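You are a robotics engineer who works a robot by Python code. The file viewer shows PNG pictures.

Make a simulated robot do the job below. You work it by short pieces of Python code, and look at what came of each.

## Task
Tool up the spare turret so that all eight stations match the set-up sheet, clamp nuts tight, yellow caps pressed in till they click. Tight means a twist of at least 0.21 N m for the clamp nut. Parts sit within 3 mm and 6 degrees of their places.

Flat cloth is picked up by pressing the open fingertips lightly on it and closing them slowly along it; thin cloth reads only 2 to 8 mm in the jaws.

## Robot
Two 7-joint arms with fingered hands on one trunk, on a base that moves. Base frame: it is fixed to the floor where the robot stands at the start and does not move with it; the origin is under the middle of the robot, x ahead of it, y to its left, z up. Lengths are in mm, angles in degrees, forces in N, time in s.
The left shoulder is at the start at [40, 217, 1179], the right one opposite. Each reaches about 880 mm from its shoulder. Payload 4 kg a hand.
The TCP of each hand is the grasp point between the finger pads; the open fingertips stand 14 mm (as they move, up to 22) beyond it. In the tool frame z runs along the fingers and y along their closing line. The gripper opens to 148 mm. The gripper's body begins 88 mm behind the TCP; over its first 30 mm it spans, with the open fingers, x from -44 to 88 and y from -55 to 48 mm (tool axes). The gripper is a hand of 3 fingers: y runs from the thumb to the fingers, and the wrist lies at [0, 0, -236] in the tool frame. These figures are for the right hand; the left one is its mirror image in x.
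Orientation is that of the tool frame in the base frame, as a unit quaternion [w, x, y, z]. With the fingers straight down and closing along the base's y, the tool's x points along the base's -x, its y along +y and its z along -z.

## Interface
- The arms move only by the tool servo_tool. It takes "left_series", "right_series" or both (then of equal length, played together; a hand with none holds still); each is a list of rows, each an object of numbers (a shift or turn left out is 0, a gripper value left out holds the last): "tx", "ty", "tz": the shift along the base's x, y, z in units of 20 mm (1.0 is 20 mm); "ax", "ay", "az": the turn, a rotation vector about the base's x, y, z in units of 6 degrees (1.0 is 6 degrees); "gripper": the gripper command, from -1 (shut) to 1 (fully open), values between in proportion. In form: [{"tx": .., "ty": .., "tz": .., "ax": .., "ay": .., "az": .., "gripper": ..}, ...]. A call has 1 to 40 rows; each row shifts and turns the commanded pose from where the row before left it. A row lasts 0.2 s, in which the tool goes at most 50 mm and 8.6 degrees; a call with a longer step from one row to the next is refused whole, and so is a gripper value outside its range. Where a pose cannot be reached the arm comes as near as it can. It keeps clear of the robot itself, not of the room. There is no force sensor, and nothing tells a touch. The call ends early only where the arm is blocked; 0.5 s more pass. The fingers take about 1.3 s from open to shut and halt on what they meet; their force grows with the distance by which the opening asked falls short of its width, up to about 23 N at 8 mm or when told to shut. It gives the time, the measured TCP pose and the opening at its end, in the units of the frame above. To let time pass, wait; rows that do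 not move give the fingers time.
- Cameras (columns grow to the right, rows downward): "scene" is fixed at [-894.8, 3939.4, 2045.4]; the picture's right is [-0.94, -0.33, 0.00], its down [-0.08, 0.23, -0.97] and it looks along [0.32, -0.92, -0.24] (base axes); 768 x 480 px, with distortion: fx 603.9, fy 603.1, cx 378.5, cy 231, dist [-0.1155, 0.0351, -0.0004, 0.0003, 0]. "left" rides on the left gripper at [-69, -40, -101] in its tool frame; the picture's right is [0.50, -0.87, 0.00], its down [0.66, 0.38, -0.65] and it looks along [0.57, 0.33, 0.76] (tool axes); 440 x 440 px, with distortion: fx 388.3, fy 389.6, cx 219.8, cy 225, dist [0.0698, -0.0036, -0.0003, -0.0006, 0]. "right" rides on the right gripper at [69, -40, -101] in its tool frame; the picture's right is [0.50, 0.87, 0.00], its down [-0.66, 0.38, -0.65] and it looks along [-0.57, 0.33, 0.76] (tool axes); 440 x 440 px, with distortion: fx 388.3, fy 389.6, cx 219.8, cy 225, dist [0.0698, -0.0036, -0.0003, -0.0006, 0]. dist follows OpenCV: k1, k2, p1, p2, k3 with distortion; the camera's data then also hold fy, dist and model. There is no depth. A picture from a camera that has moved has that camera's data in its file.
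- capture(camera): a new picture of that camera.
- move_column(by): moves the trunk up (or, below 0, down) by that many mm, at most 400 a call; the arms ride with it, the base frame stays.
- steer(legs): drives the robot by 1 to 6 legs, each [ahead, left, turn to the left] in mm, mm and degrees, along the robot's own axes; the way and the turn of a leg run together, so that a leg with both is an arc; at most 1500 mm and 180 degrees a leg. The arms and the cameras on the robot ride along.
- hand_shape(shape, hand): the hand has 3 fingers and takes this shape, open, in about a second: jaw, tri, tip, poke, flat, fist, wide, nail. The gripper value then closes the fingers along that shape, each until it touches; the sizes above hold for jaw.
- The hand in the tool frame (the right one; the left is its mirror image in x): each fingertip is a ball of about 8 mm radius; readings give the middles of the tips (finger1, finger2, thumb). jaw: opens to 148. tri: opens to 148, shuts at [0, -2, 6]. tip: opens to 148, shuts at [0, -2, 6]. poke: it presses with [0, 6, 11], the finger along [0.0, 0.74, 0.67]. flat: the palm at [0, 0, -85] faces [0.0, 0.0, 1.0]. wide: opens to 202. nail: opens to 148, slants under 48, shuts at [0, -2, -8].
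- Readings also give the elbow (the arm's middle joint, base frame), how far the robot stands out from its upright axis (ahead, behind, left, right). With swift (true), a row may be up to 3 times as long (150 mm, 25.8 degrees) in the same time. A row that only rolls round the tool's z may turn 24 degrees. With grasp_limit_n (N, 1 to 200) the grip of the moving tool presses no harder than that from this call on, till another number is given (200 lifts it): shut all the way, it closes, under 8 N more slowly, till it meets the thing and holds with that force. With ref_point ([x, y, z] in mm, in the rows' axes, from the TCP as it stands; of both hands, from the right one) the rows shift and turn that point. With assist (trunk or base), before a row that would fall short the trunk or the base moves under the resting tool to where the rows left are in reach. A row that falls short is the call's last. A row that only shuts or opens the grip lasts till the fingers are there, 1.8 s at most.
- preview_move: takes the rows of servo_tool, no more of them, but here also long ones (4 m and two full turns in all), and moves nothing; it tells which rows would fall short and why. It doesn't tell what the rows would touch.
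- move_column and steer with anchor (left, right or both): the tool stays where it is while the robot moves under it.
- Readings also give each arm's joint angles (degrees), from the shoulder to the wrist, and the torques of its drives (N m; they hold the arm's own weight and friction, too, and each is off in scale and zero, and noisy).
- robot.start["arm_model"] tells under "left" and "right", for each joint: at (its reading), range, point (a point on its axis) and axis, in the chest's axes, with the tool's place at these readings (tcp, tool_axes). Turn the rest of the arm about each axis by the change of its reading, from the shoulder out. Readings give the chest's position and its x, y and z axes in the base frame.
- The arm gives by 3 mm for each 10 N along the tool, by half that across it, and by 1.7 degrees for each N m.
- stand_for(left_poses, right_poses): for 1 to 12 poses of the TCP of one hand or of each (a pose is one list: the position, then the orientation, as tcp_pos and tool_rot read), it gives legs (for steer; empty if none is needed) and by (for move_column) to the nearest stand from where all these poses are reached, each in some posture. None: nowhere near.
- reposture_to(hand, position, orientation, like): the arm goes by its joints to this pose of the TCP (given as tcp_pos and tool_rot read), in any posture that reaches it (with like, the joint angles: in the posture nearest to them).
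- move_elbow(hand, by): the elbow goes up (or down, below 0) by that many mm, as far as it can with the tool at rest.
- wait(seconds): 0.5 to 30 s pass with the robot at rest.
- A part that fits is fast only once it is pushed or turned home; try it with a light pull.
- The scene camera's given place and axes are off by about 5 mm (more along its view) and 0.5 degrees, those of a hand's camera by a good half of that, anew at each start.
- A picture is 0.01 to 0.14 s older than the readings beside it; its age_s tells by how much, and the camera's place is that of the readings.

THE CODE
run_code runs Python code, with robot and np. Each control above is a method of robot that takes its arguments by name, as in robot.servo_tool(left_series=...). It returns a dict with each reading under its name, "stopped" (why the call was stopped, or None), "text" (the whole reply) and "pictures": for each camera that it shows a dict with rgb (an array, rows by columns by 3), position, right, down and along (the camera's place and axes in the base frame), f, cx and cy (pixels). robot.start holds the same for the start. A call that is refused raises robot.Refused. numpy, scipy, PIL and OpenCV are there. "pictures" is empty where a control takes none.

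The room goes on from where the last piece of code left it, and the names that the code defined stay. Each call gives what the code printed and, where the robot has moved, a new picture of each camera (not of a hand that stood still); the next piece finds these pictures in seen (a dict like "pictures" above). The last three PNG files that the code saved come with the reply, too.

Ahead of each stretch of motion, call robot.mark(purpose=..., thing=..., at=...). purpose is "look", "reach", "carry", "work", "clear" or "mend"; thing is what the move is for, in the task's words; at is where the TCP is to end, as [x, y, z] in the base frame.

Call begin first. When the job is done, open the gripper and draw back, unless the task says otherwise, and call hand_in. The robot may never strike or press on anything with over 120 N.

Request:
begin()

```text
The code runs in /workdir/runs/start0.
t: 0.0
left_tcp_pos: [578.0, 208.3, 1101.6]
left_tool_rot: [0.0, 0.0, 1.0, 0.0]
left_gripper_width: 147.8
left_shape: jaw
left_fingertips: [[-70.9, 40.5, 6.2], [70.3, 40.7, 6.2], [0.1, -81.8, 5.1]]
left_joint angles: [113.9, 29.4, -104.0, 72.6, -108.4, 115.8, -87.0]
left_joint torques: [17.98, -2.38, 6.12, -1.45, -0.01, -0.08, 0.08]
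left_elbow: [348.3, 371.0, 1307.3]
right_tcp_pos: [353.9, -146.5, 1133.2]
right_tool_rot: [-0.001, 0.002, 1.0, 0.001]
right_gripper_width: 148.1
right_shape: jaw
right_fingertips: [[71.2, 41.0, 6.5], [-71.0, 41.1, 5.1], [0.1, -82.0, 5.8]]
right_joint angles: [107.1, 36.2, -70.8, 122.5, -111.7, 134.4, 132.8]
right_joint torques: [15.08, -1.79, 4.63, -3.16, 0.11, -0.08, -0.04]
right_elbow: [333.6, -412.5, 1279.5]
trunk travel left (down, up): [-350.0, 156.0]
robot x, y, heading: [1.5, 1.6, 0.0]
stands out: [673.0, 276.0, 446.0, 481.0]
chest position: [4.9, 0.4, 1179.0]
chest axes: [[1.0, 0.0, -0.0047], [0.0, 1.0, 0.0], [0.0047, 0.0, 1.0]]
at 0 s; pictures: scene, right, left
```

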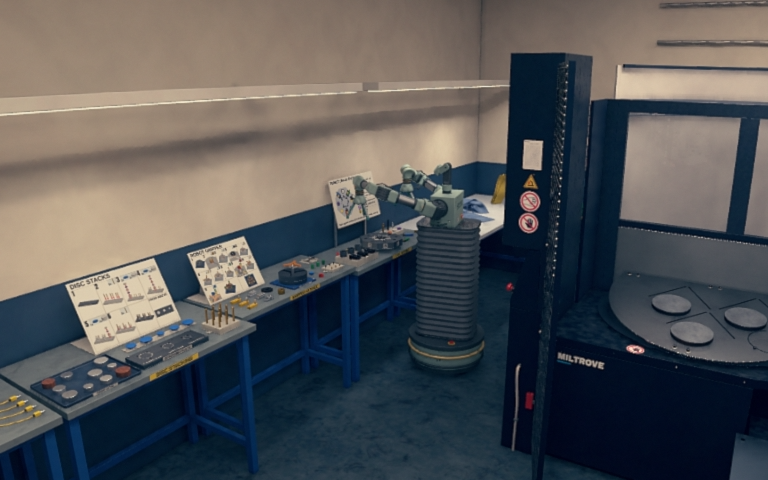

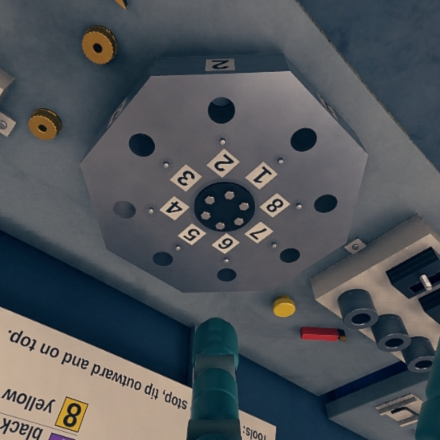

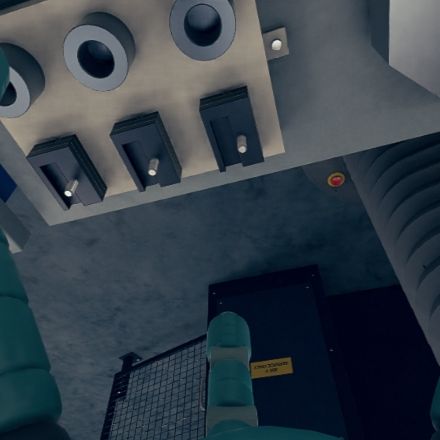

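```python
import cv2, json
from PIL import Image
s=robot.start
print(s.keys())
for k,v in s['pictures'].items():
    print(k,{a:b for a,b in v.items() if a!='rgb'})
print(json.dumps(s['arm_model'],default=str))
def save(img,name,scale=1,crop=None,rot=0):
    im=Image.fromarray(img)
    if crop: im=im.crop(crop)
    im=im.resize((int(im.width*scale),int(im.height*scale)),Image.LANCZOS)
    if rot: im=im.rotate(rot,expand=True)
    im.save(name)
P=s['pictures']
save(P['scene']['rgb'],'a.png',6,(300,150,500,300))
save(P['right']['rgb'],'b.png',2.5,rot=180)
save(P['left']['rgb'],'c.png',2.5)
```

```text
dict_keys(['stopped', 'text', 't', 'left_tcp_pos', 'left_tool_rot', 'left_gripper_width', 'left_shape', 'left_fingertips', 'left_joint angles', 'left_joint torques', 'left_elbow', 'right_tcp_pos', 'right_tool_rot', 'right_gripper_width', 'right_shape', 'right_fingertips', 'right_joint angles', 'right_joint torques', 'right_elbow', 'trunk travel left (down, up)', 'robot x, y, heading', 'stands out', 'chest position', 'chest axes', 'pictures', 'arm_model'])
scene {'position': array([-894.8, 3939.4, 2045.4]), 'right': array([-0.9438, -0.3304,  0.    ]), 'down': array([-0.0805,  0.2299, -0.9699]), 'along': array([ 0.3205, -0.9154, -0.2436]), 'f': 603.9, 'cx': 378.5, 'cy': 231.0, 'fy': 603.1, 'dist': array([-0.1155,  0.0351, -0.0004,  0.0003,  0.    ]), 'model': 'radial', 'age_s': 0.084}
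right {'position': array([ 285.2, -184.3, 1231.7]), 'right': array([-0.4971,  0.8677,  0.0014]), 'down': array([0.6568, 0.3752, 0.6541]), 'along': array([ 0.567 ,  0.326 , -0.7564]), 'f': 388.3, 'cx': 219.8, 'cy': 225.0, 'fy': 389.6, 'dist': array([ 0.0698, -0.0036, -0.0003, -0.0006,  0.    ]), 'model': 'radial', 'age_s': 0.026}
left {'position': array([ 646.1,  169. , 1201.2]), 'right': array([-0.4994, -0.8664,  0.0014]), 'down': array([-0.6543,  0.3781,  0.6549]), 'along': array([-0.5679,  0.3261, -0.7557]), 'f': 388.3, 'cx': 219.8, 'cy': 225.0, 'fy': 389.6, 'dist': array([ 0.0698, -0.0036, -0.0003, -0.0006,  0.    ]), 'model': 'radial', 'age_s': 0.04}
{"left": {"at": [113.94, 29.35, -103.96, 72.64, -108.44, 115.8, -87.03], "range": [[-66.0, 170.0], [-23.0, 147.0], [-147.0, 147.0], [2.0, 144.0], [-164.0, 164.0], [-164.0, 164.0], [-172.0, 172.0]], "point": [[34.5, 146.4, 1.0], [34.5, 216.5, 1.0], [121.6, 270.3, 40.2], [340.8, 370.2, 130.8], [425.1, 333.0, 148.6], [566.0, 208.2, 164.2], [566.5, 208.2, 109.2]], "axis": [[0.0, -1.0, 0.0], [-0.41, 0.0, 0.9121], [-0.795, -0.4902, -0.3574], [0.29, 0.2103, -0.9336], [-0.7458, 0.6611, -0.0828], [0.0403, 0.8647, 0.5006], [-0.0089, -0.0001, 1.0]], "slides": [false, false, false, false, false, false, false], "tcp": [568.1, 208.2, -71.4], "tool_axes": [[-1.0, -0.0002, -0.0089], [-0.0002, 1.0, 0.0001], [0.0089, 0.0001, -1.0]]}, "right": {"at": [107.12, 36.23, -70.79, 122.49, -111.74, 134.45, 132.83], "range": [[-66.0, 170.0], [-23.0, 147.0], [-147.0, 147.0], [2.0, 144.0], [-164.0, 164.0], [-164.0, 164.0], [-172.0, 172.0]], "point": [[34.5, -146.4, 1.0], [34.5, -216.6, 1.0], [118.8, -281.3, 27.4], [328.7, -409.5, 103.5], [351.0, -326.9, 141.9], [342.1, -145.5, 194.1], [342.5, -145.5, 139.1]], "axis": [[0.0, -1.0, 0.0], [0.2989, 0.0,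 -0.9543], [0.7698, -0.591, 0.2411], [-0.4678, -0.2655, 0.843], [-0.0473, 0.96, 0.2761], [-0.5834, 0.6371, -0.5037], [0.0077, 0.0016, -1.0]], "slides": [false, false, false, false, false, false, false], "tcp": [343.9, -145.2, -41.6], "tool_axes": [[-1.0, 0.0022, -0.0077], [0.0022, 1.0, 0.0016], [0.0077, 0.0016, -1.0]]}}
at 0 s; pictures: a.png, b.png, c.png
```

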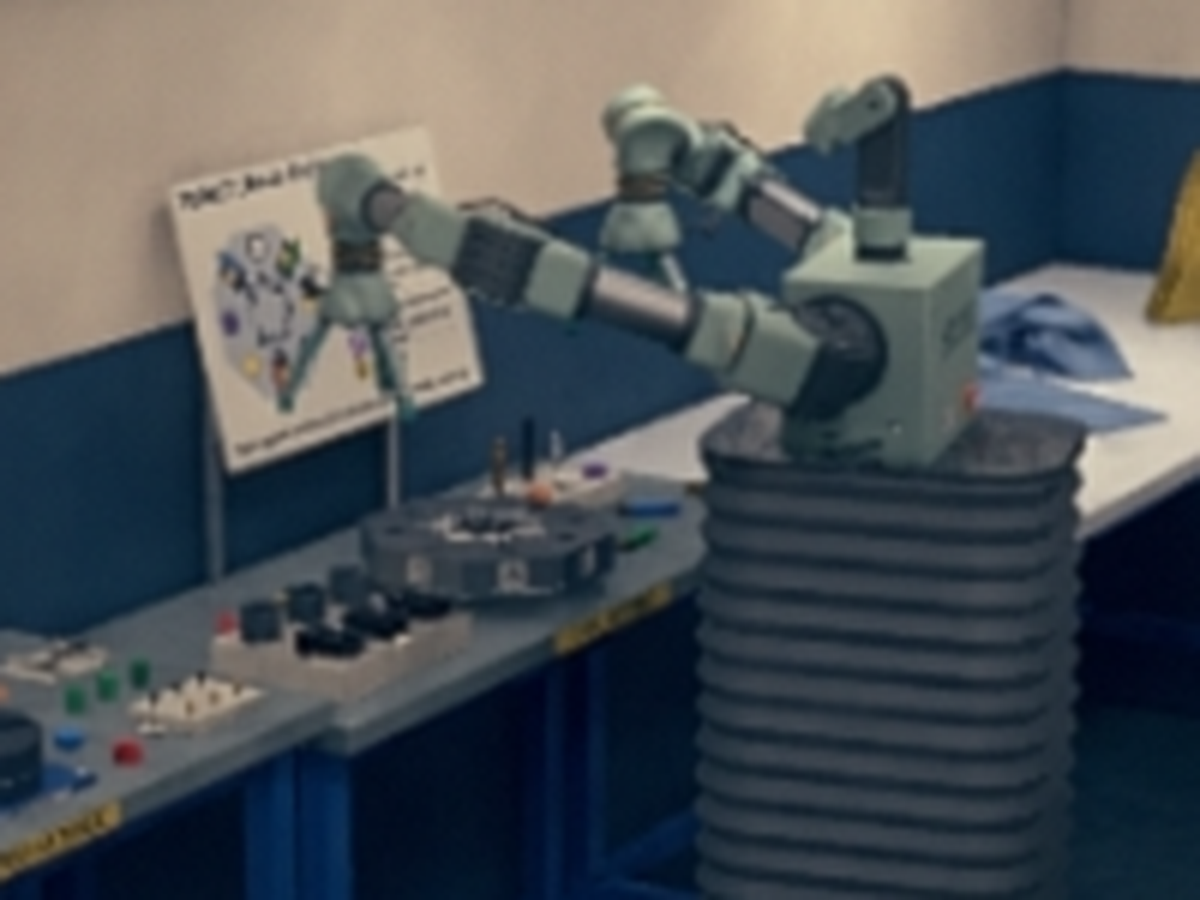

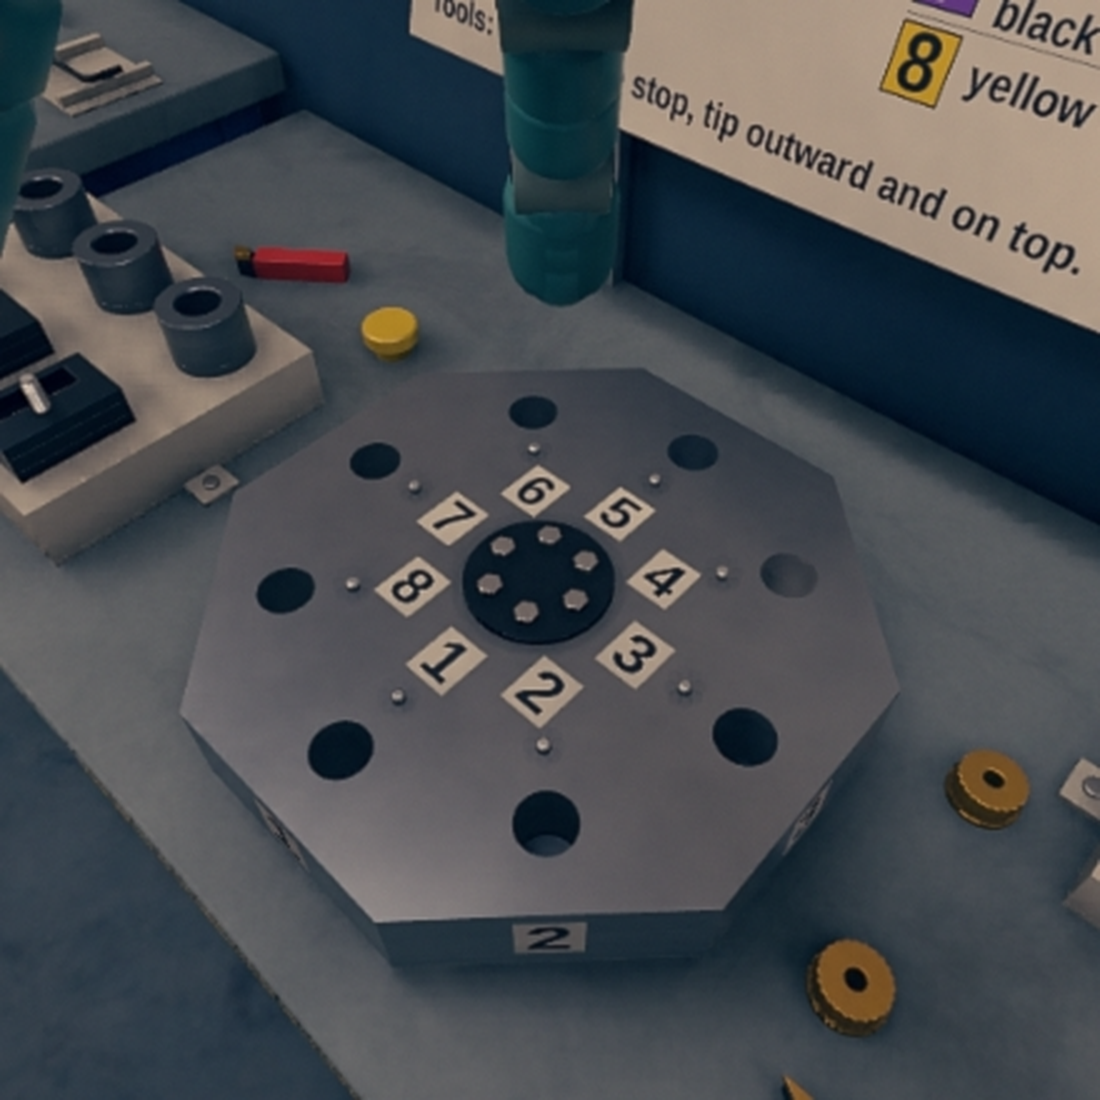

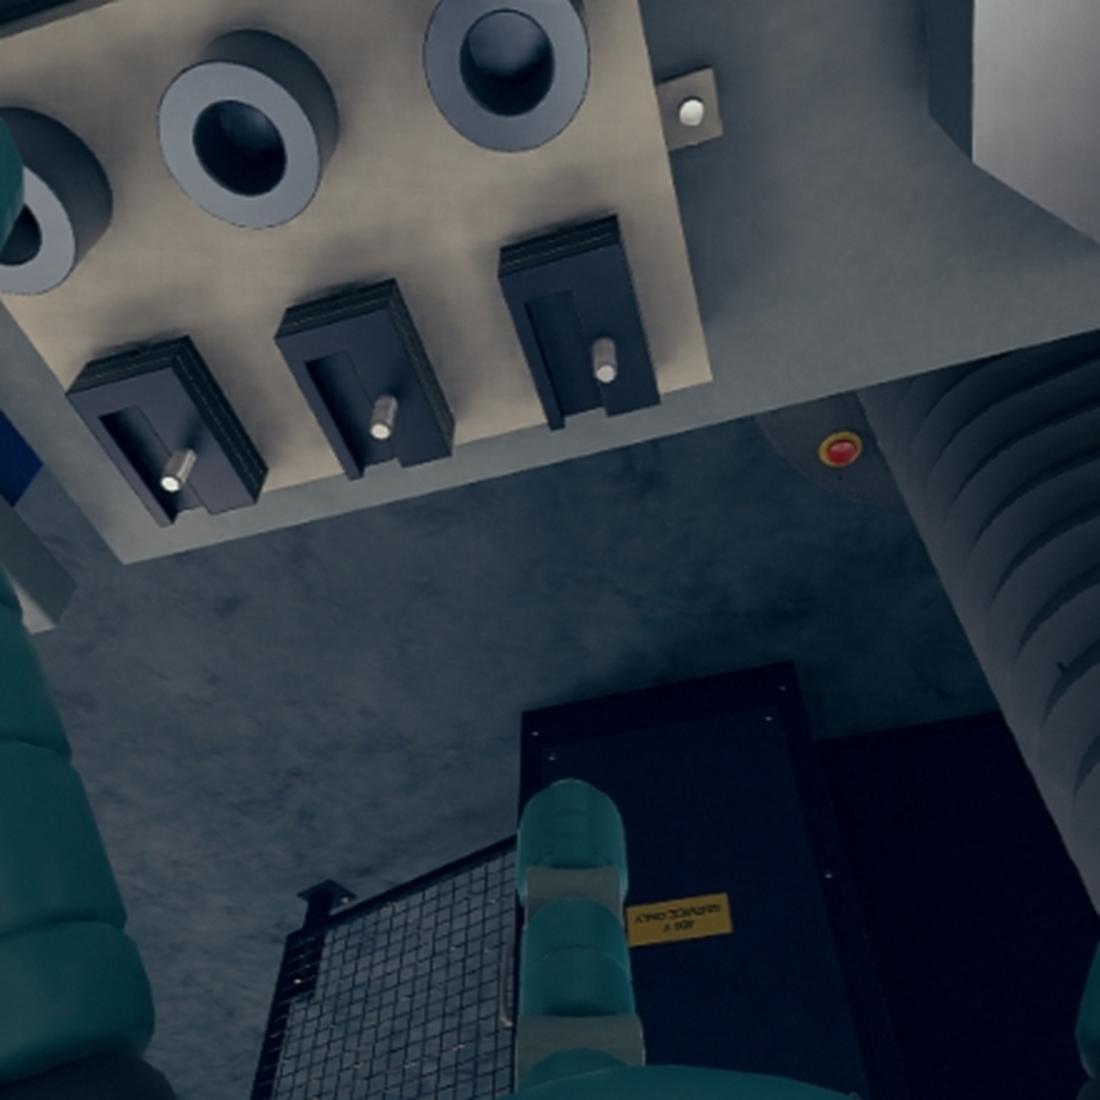

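```python
from scipy.spatial.transform import Rotation as Rot
np.set_printoptions(precision=1,suppress=True,linewidth=150)
def Kd(p): return np.array([[p['f'],0,p['cx']],[0,p['fy'],p['cy']],[0,0,1.]]),np.array(p['dist'],float)
def Rc(p): return np.array([p['right'],p['down'],p['along']],float).T
def ray(p,uv):
    K,d=Kd(p)
    n=cv2.undistortPoints(np.array([[uv]],float),K,d)[0,0]
    v=Rc(p)@np.array([n[0],n[1],1.]); return np.array(p['position'],float),v/np.linalg.norm(v)
def onz(p,uv,z):
    o,v=ray(p,uv); return o+v*(z-o[2])/v[2]
def proj(p,X):
    K,d=Kd(p); X=np.atleast_2d(np.array(X,float))
    Xc=(X-p['position'])@Rc(p)
    return cv2.projectPoints(Xc,np.zeros(3),np.zeros(3),K,d)[0][:,0]
def tri(obs):
    A=np.zeros((3,3));b=np.zeros(3);rs=[ray(p,uv) for p,uv in obs]
    for o,v in rs:
        M=np.eye(3)-np.outer(v,v);A+=M;b+=M@o
    X=np.linalg.solve(A,b)
    return X,[round(float(np.linalg.norm(np.cross(X-o,v))),1) for o,v in rs]
P0=s['pictures']
R0=P0['right'];L0=P0['left']
def r180(u,v,sc=2.5): return (440-u/sc-.5,440-v/sc-.5)
def l0(u,v,sc=2.5): return (u/sc-.5,v/sc-.5)
print('tab',tri([(R0,r180(211,483)),(L0,l0(692,111))]))
print('ring1',tri([(R0,r180(198,301)),(L0,l0(507,62))]))
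print('ring2',tri([(R0,r180(115,243)),(L0,l0(240,147))]))
print('stud',tri([(R0,r180(28,380)),(L0,l0(605,373))]))
print('rack corner',tri([(R0,r180(25,520)),(L0,l0(711,380))]))
print('turret corner',tri([(R0,r180(235,490)),(L0,l0(972,162))]),tri([(R0,r180(181,712)),(L0,l0(972,162))]))
```

```text
tab (array([526.3, 178.7, 827.9]), [0.7, 0.7])
ring1 (array([586.7, 216.8, 900.4]), [0.1, 0.1])
ring2 (array([605.8, 297.9, 899.7]), [0.6, 0.6])
stud (array([489.5, 237.2, 905.2]), [0.2, 0.2])
rack corner (array([441.8, 212.3, 859.7]), [0.7, 0.7])
turret corner (array([490.2, 109.2, 891.3]), [1.3, 1.3]) (array([427. ,  99.5, 791.1]), [13.8, 13.8])
at 0 s; pictures: none, as the robot has not moved
```

```python
hs={1:(340,749),2:(546,823),3:(745,737),4:(789,575),5:(693,452),6:(533,412),7:(375,461),8:(286,590)}
ps={1:(398,696),2:(544,746),3:(685,687),4:(722,573),5:(655,479),6:(534,449),7:(415,486),8:(352,583)}
H={k:onz(R0,r180(*v),890) for k,v in hs.items()}
C=np.mean(list(H.values()),0);print(C)
for k in H:
    d=H[k]-C; e=onz(R0,r180(*ps[k]),893)-C
    print(k,H[k],np.linalg.norm(d).round(1),np.degrees(np.arctan2(d[1],d[0])).round(1),np.linalg.norm(e[:2]).round(1))
for n,uv,z in [('nut',(990,778),840),('nut',(853,980),840),('cap',(390,325),845),('redtip',(240,255),838),('redend',(348,262),838),('post',(620,285),825),('tablecorner',(303,112),825),('edge',(0,665),825),('edge',(355,1098),825)]:
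    print(n,onz(R0,r180(*uv),z))
def Rq(q): return Rot.from_quat([q[1],q[2],q[3],q[0]])
def qR(R):
    q=R.as_quat(); return [q[3],q[0],q[1],q[2]]
S=P0['scene']
for n,uv in [('tl',(168,190)),('tr',(428,128)),('br',(485,385)),('bl',(232,473))]:
    o,v=ray(S,(300+uv[0]/6-.5,150+uv[1]/6-.5)); print(n,o,v*1000)
print(tri([(S,(300+232/6-.5,150+473/6-.5)),(R0,r180(410,35))]))
```

```text
[515.5 -46.3 890. ]
1 [406.2 -20.5 890. ] 112.4 166.7 82.4
2 [ 419.7 -105.3  890. ] 112.5 -148.4 82.8
3 [ 489.3 -155.4  890. ] 112.2 -103.5 82.1
4 [ 574.7 -141.6  890. ] 112.2 -58.1 81.8
5 [625.4 -72.  890. ] 112.8 -13.1 82.8
6 [611.3  12.9 890. ] 112.6 31.7 81.9
7 [541.1  62.8 890. ] 112.1 76.8 82.4
8 [456.4  48.5 890. ] 111.8 121.9 82.4
nut [ 553.9 -249.3  840. ]
nut [ 444.4 -224.4  840. ]
cap [679.9 160.7 845. ]
redtip [698.7 304.2 838. ]
redend [730.3 234.1 838. ]
post [818.4  64.1 825. ]
tablecorner [904.5 417.2 825. ]
edge [385.2 182.7 825. ]
edge [321.4 -81.4 825. ]
tl [-894.8 3939.4 2045.4] [ 404.2 -900.2 -162.2]
tr [-894.8 3939.4 2045.4] [ 338.8 -929.5 -146. ]
br [-894.8 3939.4 2045.4] [ 319.8 -922.6 -215.6]
bl [-894.8 3939.4 2045.4] [ 383.1 -892.3 -238.8]
(array([ 726. ,  149.9, 1019.9]), [13.0, 13.0])
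at 0 s; pictures: none, as the robot has not moved
```

```python
ST={'r':s}
CMD={h:[np.array(s[h+'_tcp_pos'],float),Rq(s[h+'_tool_rot'])] for h in('left','right')}
GR={'left':1.0,'right':1.0}
DOWN=Rot.from_quat([0,1,0,0])
def Rz(a): return Rot.from_euler('z',a,degrees=True)
def yawR(a): return Rz(a)*DOWN
def rows_to(p0,R0_,p1,R1,g0=None,g1=None,v=40,w=8,n=None):
    dp=np.array(p1,float)-p0; rv=(R1*R0_.inv()).as_rotvec(degrees=True)
    if n is None: n=int(max(1,np.ceil(np.linalg.norm(dp)/v),np.ceil(np.linalg.norm(rv)/w)))
    out=[]
    for i in range(n):
        r=dict(tx=dp[0]/n/20,ty=dp[1]/n/20,tz=dp[2]/n/20,ax=rv[0]/n/6,ay=rv[1]/n/6,az=rv[2]/n/6)
        if g1 is not None: r['gripper']=float(g1 if g0 is None else g0+(g1-g0)*(i+1)/n)
        out.append({k:float(x) for k,x in r.items()})
    return out
def plan(h,wps):
    p,R=CMD[h]; rows=[]; g=GR[h]
    for wp in wps:
        p1=np.array(wp.get('p',p),float); R1=wp.get('R',R); g1=wp.get('g')
        rows+=rows_to(p,R,p1,R1,g if wp.get('ramp') else None,g1,wp.get('v',40),wp.get('w',8),wp.get('n'))
        p,R=p1,R1
        if g1 is not None:g=g1
    return rows,p,R,g
def show(r,h):
    p=np.array(r[h+'_tcp_pos']);R=Rq(r[h+'_tool_rot'])
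    print(h,'t',r['t'],'pos',p,'err',p-CMD[h][0],'roterr',(R*CMD[h][1].inv()).as_rotvec(degrees=True),'w',r[h+'_gripper_width'],'stop',r['stopped'])
    print('   J',r[h+'_joint angles'],'T',r[h+'_joint torques'])
def go(h,wps,**kw):
    rows,p,R,g=plan(h,wps)
    for i in range(0,len(rows),40):
        r=robot.servo_tool(**{h+'_series':rows[i:i+40]},**kw)
        if r['stopped']: break
    ST['r']=r; CMD[h]=[p,R]; GR[h]=g
    show(r,h)
    if r['stopped']:
        print(r['text']); CMD[h]=[np.array(r[h+'_tcp_pos']),Rq(r[h+'_tool_rot'])]
    return r
def prev(h,wps):
    rows,p,R,g=plan(h,wps)
    r=robot.preview_move(**{h+'_series':rows[:40]}); print(len(rows),r['text'])
    return r
CAMP={'right':np.array([69,-40,-101.]),'left':np.array([-69,-40,-101.])}
def camR(h):
    p=P0[h]; return Rq(s[h+'_tool_rot']).inv()*Rot.from_matrix(Rc(p))
for h in CAMP:
    print(Rq(s[h+'_tool_rot']).inv().apply(P0[h]['position']-np.array(s[h+'_tcp_pos'])),camR(h).as_matrix().round(3).tolist())
# camera to azimuth -3, elevation -8
Rl=Rz(-3)*Rot.from_euler('y',-41,degrees=True)*Rz(-30)*DOWN
pl=np.array([310,-110,1240.])-Rl.apply(CAMP['right'])
print(pl)
prev('right',[dict(p=pl,R=Rl)])
```

```text
[ 68.7 -37.9 -98.4] [[0.501, -0.654, -0.567], [0.866, 0.379, 0.327], [0.001, -0.655, 0.756]]
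[-68.1 -39.3 -99.6] [[0.499, 0.654, 0.568], [-0.866, 0.378, 0.326], [-0.001, -0.655, 0.756]]
[ 436.3 -116.5 1216.1]
7 every row is in reach
right fingertips at the last pose, as now bent (base frame): [[413.0, -43.0, 1185.0], [502.0, -118.0, 1266.0], [405.0, -185.0, 1185.0]]
at 0 s; pictures: scene
```

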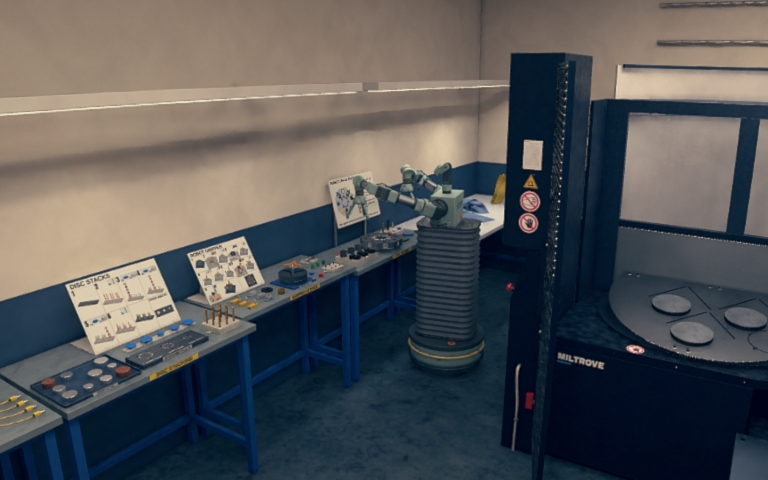

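```python
robot.mark(purpose='look',thing='set-up sheet',at=[float(x) for x in pl])
r=go('right',[dict(p=pl,R=Rl)])
A1=robot.capture(camera='right')['pictures']['right']
save(A1['rgb'],'a.png',3,rot=180)
```

```text
right t 2.7 pos [ 434.7 -114.5 1214.4] err [-1.6  2.  -1.7] roterr [0.1 0.3 0.1] w 148.1 stop None
   J [118.8, 30.6, -73.1, 129.6, -142.1, 135.7, 168.8] T [14.32, -1.96, 4.24, -3.61, -0.36, -0.36, 0.0]
at 3 s; pictures: scene, right, a.png
```

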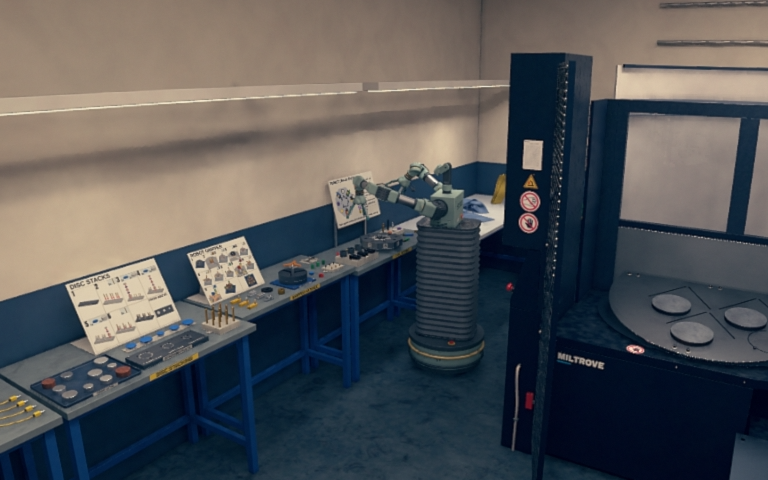

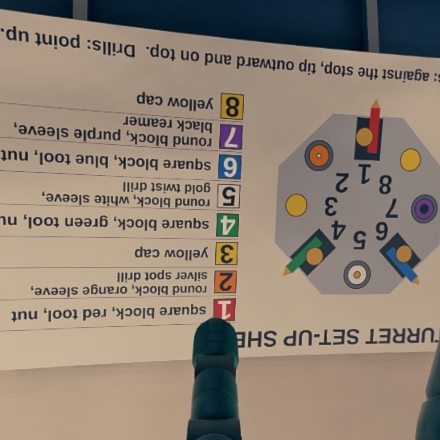

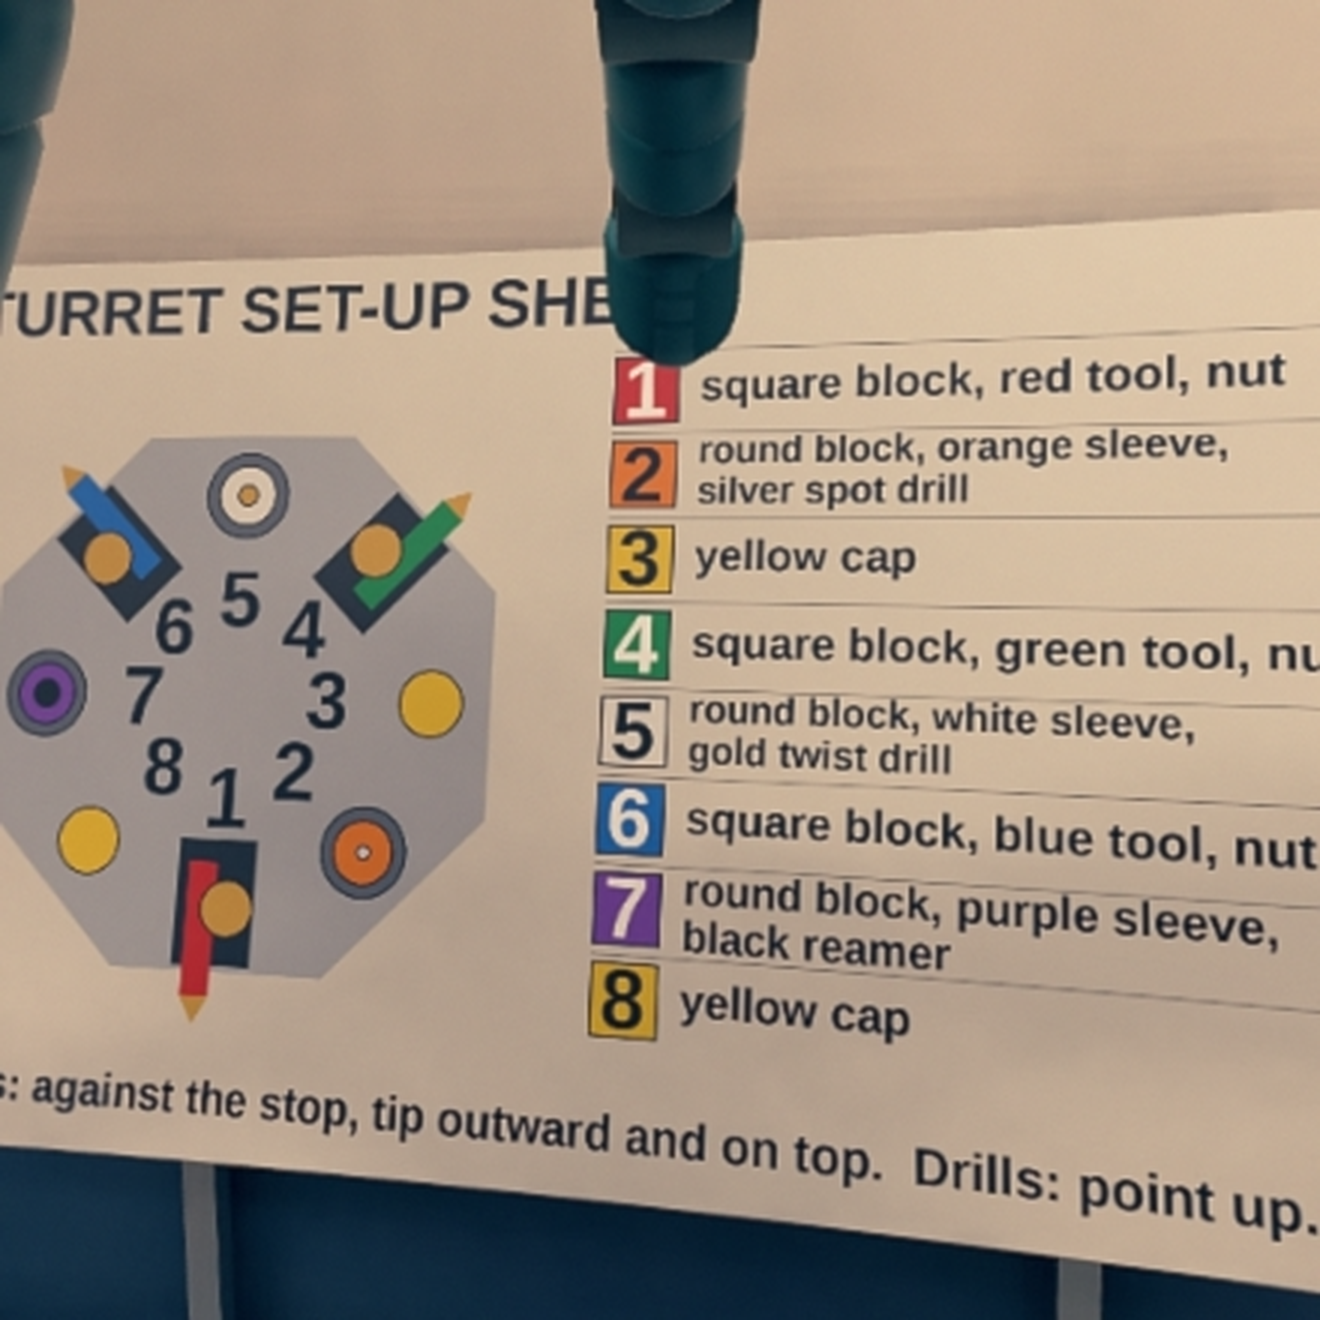

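```python
print(Rq(r['right_tool_rot']).inv().apply(A1['position']-np.array(r['right_tcp_pos'])),(Rq(r['right_tool_rot']).inv()*Rot.from_matrix(Rc(A1))).as_matrix().round(4).tolist())
print(A1.keys())
AM=s['arm_model']
def fk(h,q,rd=None):
    rd=rd or ST['r']
    m=AM[h]; p=np.array(m['tcp'],float); R=np.array(m['tool_axes'],float).T
    pts=[np.array(x,float) for x in m['point']]
    for i in range(6,-1,-1):
        Ri=Rot.from_rotvec(np.array(m['axis'][i])/np.linalg.norm(m['axis'][i])*np.radians(q[i]-m['at'][i])).as_matrix()
        o=np.array(m['point'][i]); p=o+Ri@(p-o); R=Ri@R
        for j in range(i+1,7): pts[j]=o+Ri@(pts[j]-o)
    Ca=np.array(rd['chest axes']).T; cp=np.array(rd['chest position'])
    return cp+Ca@p,Rot.from_matrix(Ca@R),[cp+Ca@x for x in pts]
x=fk('right',r['right_joint angles']);print(x[0],r['right_tcp_pos'],qR(x[1]),r['right_tool_rot'])
Rl2=Rz(0)*Rot.from_euler('y',8,degrees=True)*Rz(-30)*DOWN
pl2=np.array([320,-370,1220.])-Rl2.apply(CAMP['right']);print(pl2)
_=prev('right',[dict(p=pl2,R=Rl2)])
print(r['text'])
```

```text
[  70.9  -40.7 -101.1] [[0.4983, -0.6553, -0.5678], [0.867, 0.3769, 0.3259], [0.0004, -0.6547, 0.7559]]
dict_keys(['position', 'right', 'down', 'along', 'f', 'cx', 'cy', 'fy', 'dist', 'model', 'age_s', 'rgb'])
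[ 428.8 -114.3 1218.7] [434.7, -114.5, 1214.4] [np.float64(0.3408335238470007), np.float64(0.26617017409677096), np.float64(0.8978263374277149), np.float64(0.08302900255010721)] [0.338, 0.266, 0.899, 0.082]
[ 384.9 -369.9 1108.9]
7 every row is in reach
right fingertips at the last pose, as now bent (base frame): [[343.0, -298.0, 1109.0], [465.0, -368.0, 1092.0], [343.0, -440.0, 1109.0]]
t: 2.7
left_tcp_pos: [577.8, 208.4, 1101.3]
left_tool_rot: [-0.001, 0.0, 1.0, 0.0]
left_gripper_width: 147.8
left_shape: jaw
left_fingertips: [[-70.9, 40.5, 6.2], [70.3, 40.7, 6.2], [0.1, -81.8, 5.1]]
left_joint angles: [113.9, 29.3, -104.0, 72.6, -108.4, 115.8, -87.1]
left_joint torques: [17.99, -1.95, 6.28, -1.04, 0.02, -0.1, 0.07]
left_elbow: [348.3, 371.0, 1307.3]
right_tcp_pos: [434.7, -114.5, 1214.4]
right_tool_rot: [0.338, 0.266, 0.899, 0.082]
right_gripper_width: 148.1
right_shape: jaw
right_fingertips: [[71.2, 41.0, 6.5], [-71.0, 41.1, 5.1], [0.1, -82.0, 5.8]]
right_joint angles: [118.8, 30.6, -73.1, 129.6, -142.1, 135.7, 168.8]
right_joint torques: [14.32, -1.96, 4.24, -3.61, -0.36, -0.36, 0.0]
right_elbow: [323.0, -379.2, 1342.7]
right joints allow a turn about the tool's z of: [20.0, -360.0]
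trunk travel left (down, up): [-350.0, 156.0]
robot x, y, heading: [1.5, 1.6, 0.0]
stands out: [673.0, 276.0, 446.0, 447.0]
chest position: [4.8, 0.7, 1179.0]
chest axes: [[1.0, 0.0, -0.0046], [0.0, 1.0, -0.0002], [0.0046, 0.0002, 1.0]]
at 3 s; pictures: scene
```

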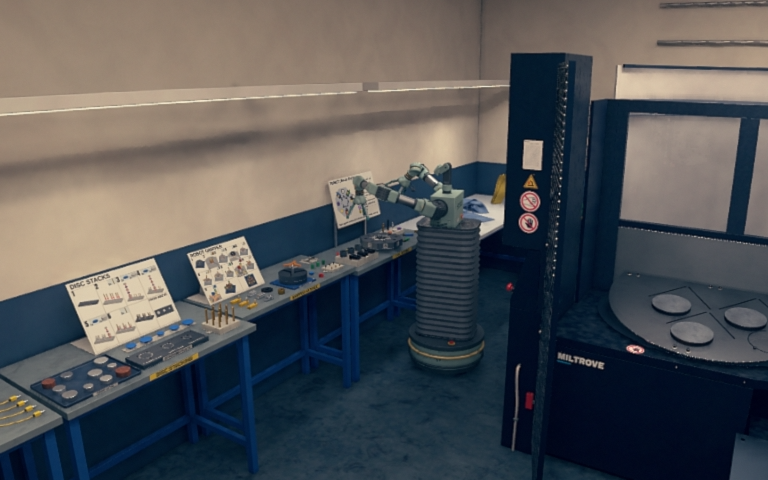

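```python
LOG=[]
def cap(h,name=None):
    c=robot.capture(camera=h); p=c['pictures'][h]; rd=ST['r']
    p=dict(p); p['h']=h; p['cmd']=[CMD[h][0].copy(),CMD[h][1]]; p['tcp']=np.array(rd[h+'_tcp_pos']); p['rot']=Rq(rd[h+'_tool_rot']); p['tips']=np.array(rd[h+'_fingertips']); p['J']=rd[h+'_joint angles']
    LOG.append(p)
    print('cap',len(LOG)-1,h,'cam-in-read',p['rot'].inv().apply(p['position']-p['tcp']),'cam-in-cmd',p['cmd'][1].inv().apply(p['position']-p['cmd'][0]))
    return p
_=cap('right')
robot.mark(purpose='look',thing='sleeves, drills, tools, nuts and caps on the bench',at=[float(x) for x in pl2])
r=go('right',[dict(p=pl2,R=Rl2)])
A2=cap('right')
save(A2['rgb'],'a.png',3,rot=180)
```

```text
cap 0 right cam-in-read [  70.9  -40.7 -101.1] cam-in-cmd [  73.4  -40.2 -101.3]
right t 5.4 pos [ 385.6 -369.3 1108.5] err [ 0.7  0.6 -0.4] roterr [ 0.1 -0.1  0.2] w 148.1 stop None
   J [116.6, 64.8, -93.6, 107.5, -124.4, 144.8, 108.8] T [12.38, -6.31, 5.81, -2.09, 0.23, 0.07, 0.02]
cap 1 right cam-in-read [ 70.7 -39.6 -99.5] cam-in-cmd [ 70.2 -39.3 -99.1]
at 5 s; pictures: scene, right, a.png
```

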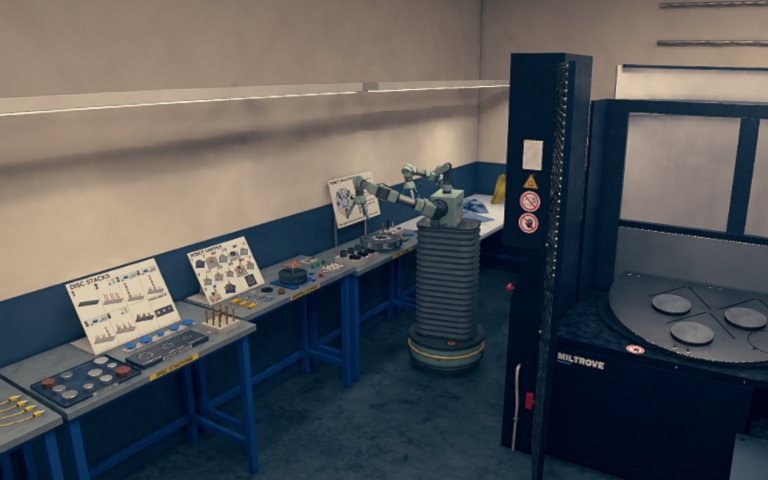

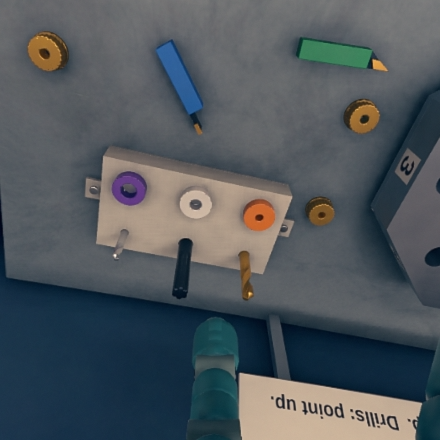

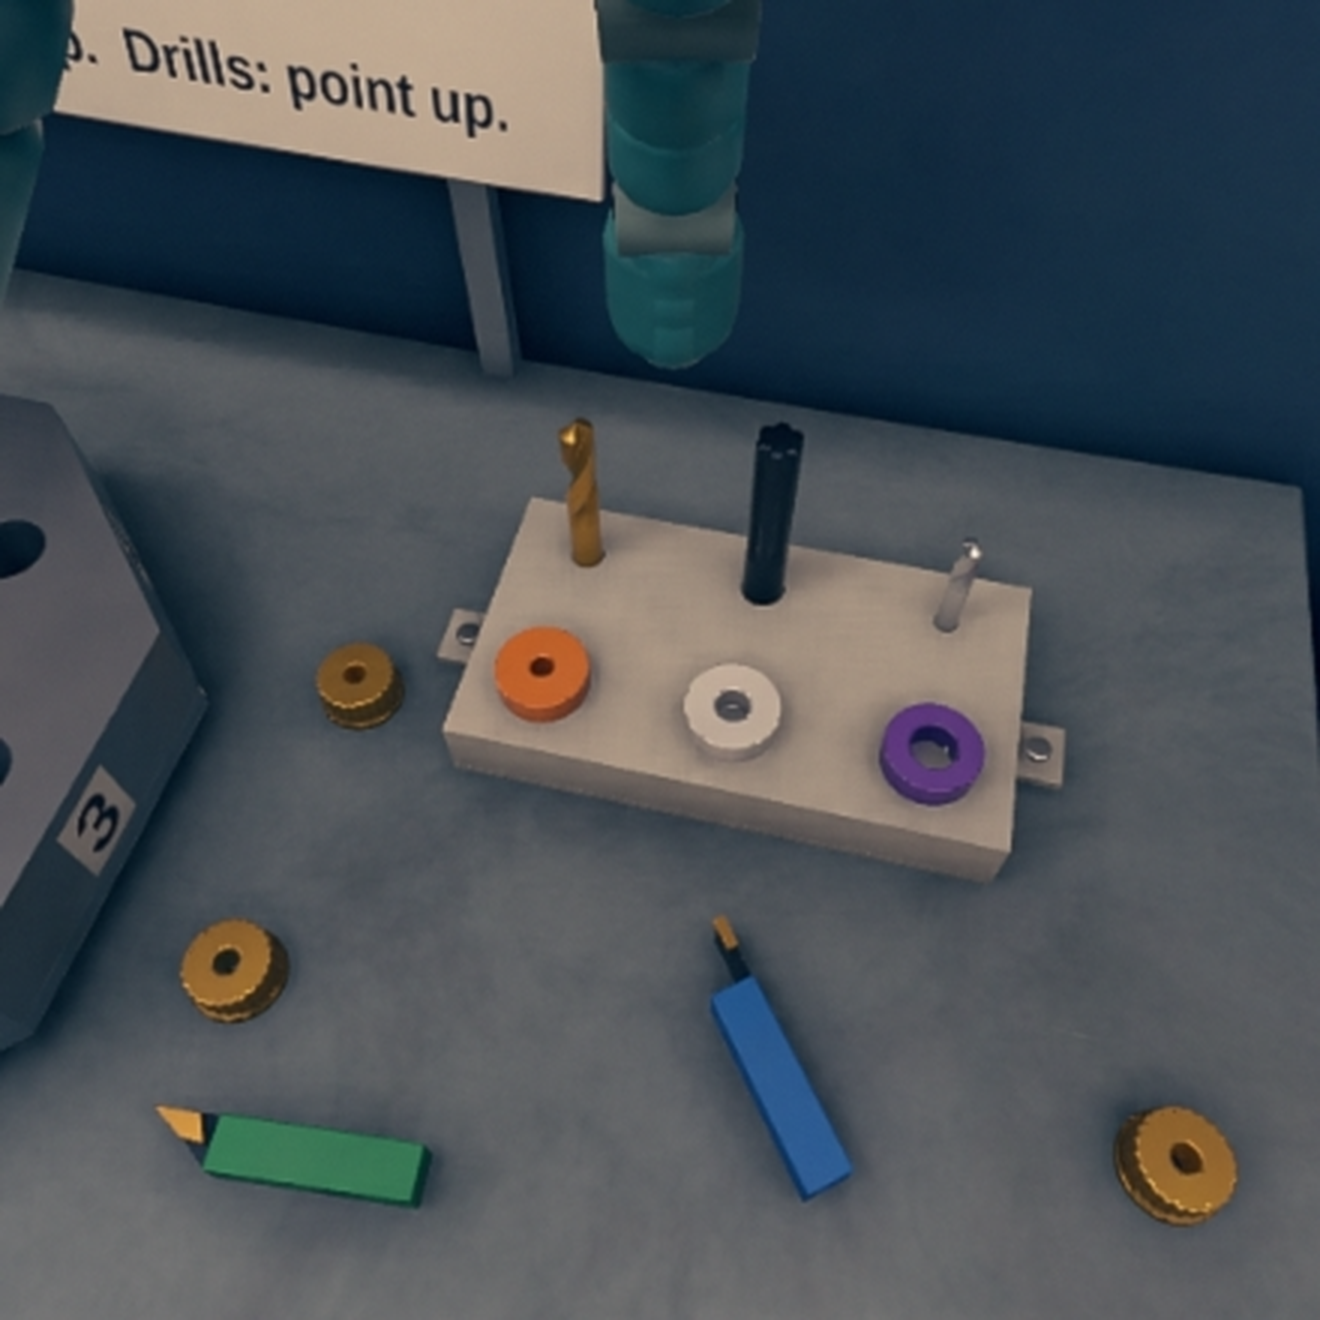

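```python
def r3(u,v): return r180(u,v,3)
print('nutA',tri([(R0,r180(993,778)),(A2,r3(354,673))]))
print('nutB',tri([(R0,r180(855,979)),(A2,r3(226,962))]))
print('greentip',tri([(R0,r180(785,1076)),(A2,r3(157,1106))]))
print('turret corner',tri([(R0,r180(899,691)),(A2,r3(160,630))]))
print('tabscrew',tri([(R0,r180(1094,785)),(A2,r3(467,632))]))
for n,uv,z in [('nutC',(1186,1157),843),('or',(541,666),872),('wh',(732,706),872),('pu',(933,748),872),('gold',(587,557),860),('ream',(763,592),860),('spot',(946,622),860),('g1',(221,1116),841),('g2',(205,1165),841),('g3',(407,1200),841),('g4',(423,1146),841),('b1',(712,998),841),('b2',(751,978),841),('b3',(852,1169),841),('b4',(808,1195),841),('btip',(718,917),841),('rk',(531,498),860),('rk',(1031,589),860),('rk',(1009,851),860),('rk',(444,731),860),('corner',(1302,488),825)]:
    print(n,onz(A2,r3(*uv),z))
ims=[robot.capture(camera='scene')['pictures']['scene']['rgb'].astype(float) for i in range(8)]
save(np.clip(np.mean(ims,0)*1.4,0,255).astype(np.uint8),'a.png',12,(320,215,430,285))
save(np.clip(R0['rgb']*1.5,0,255).astype(np.uint8),'b.png',6,(240,230,440,420),rot=180)
save(np.clip(L0['rgb']*1.8,0,255).astype(np.uint8),'c.png',5,(10,60,290,230))
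```

```text
nutA (array([ 552.6, -250.6,  839.5]), [1.9, 1.9])
nutB (array([ 443.1, -225.3,  839. ]), [2.2, 2.2])
greentip (array([ 399.7, -213.8,  838.2]), [2.2, 2.2])
turret corner (array([ 536.2, -201. ,  892.8]), [1.3, 1.3])
tabscrew (array([ 577.4, -289.8,  830.4]), [2.0, 2.0])
nutC [ 383.6 -521.3  843. ]
or [ 533.4 -325.8  872. ]
wh [ 517.5 -392.   872. ]
pu [ 501.6 -458.3  872. ]
gold [ 590.  -339.2  860. ]
ream [ 573.6 -406.1  860. ]
spot [ 560.  -472.7  860. ]
g1 [ 393.9 -235.3  841. ]
g2 [ 380.6 -233.6  841. ]
g3 [ 370.7 -294.   841. ]
g4 [ 384.9 -296.9  841. ]
b1 [ 428.  -384.2  841. ]
b2 [ 434.4 -397.   841. ]
b3 [ 378.9 -424.3  841. ]
b4 [ 372.  -410.8  841. ]
btip [ 454.6 -386.8  841. ]
rk [ 619.2 -315.9  860. ]
rk [ 574.8 -506.1  860. ]
rk [ 470.5 -481.1  860. ]
rk [ 514.3 -292.1  860. ]
corner [ 652.4 -642.   825. ]
at 5 s; pictures: a.png, b.png, c.png
```

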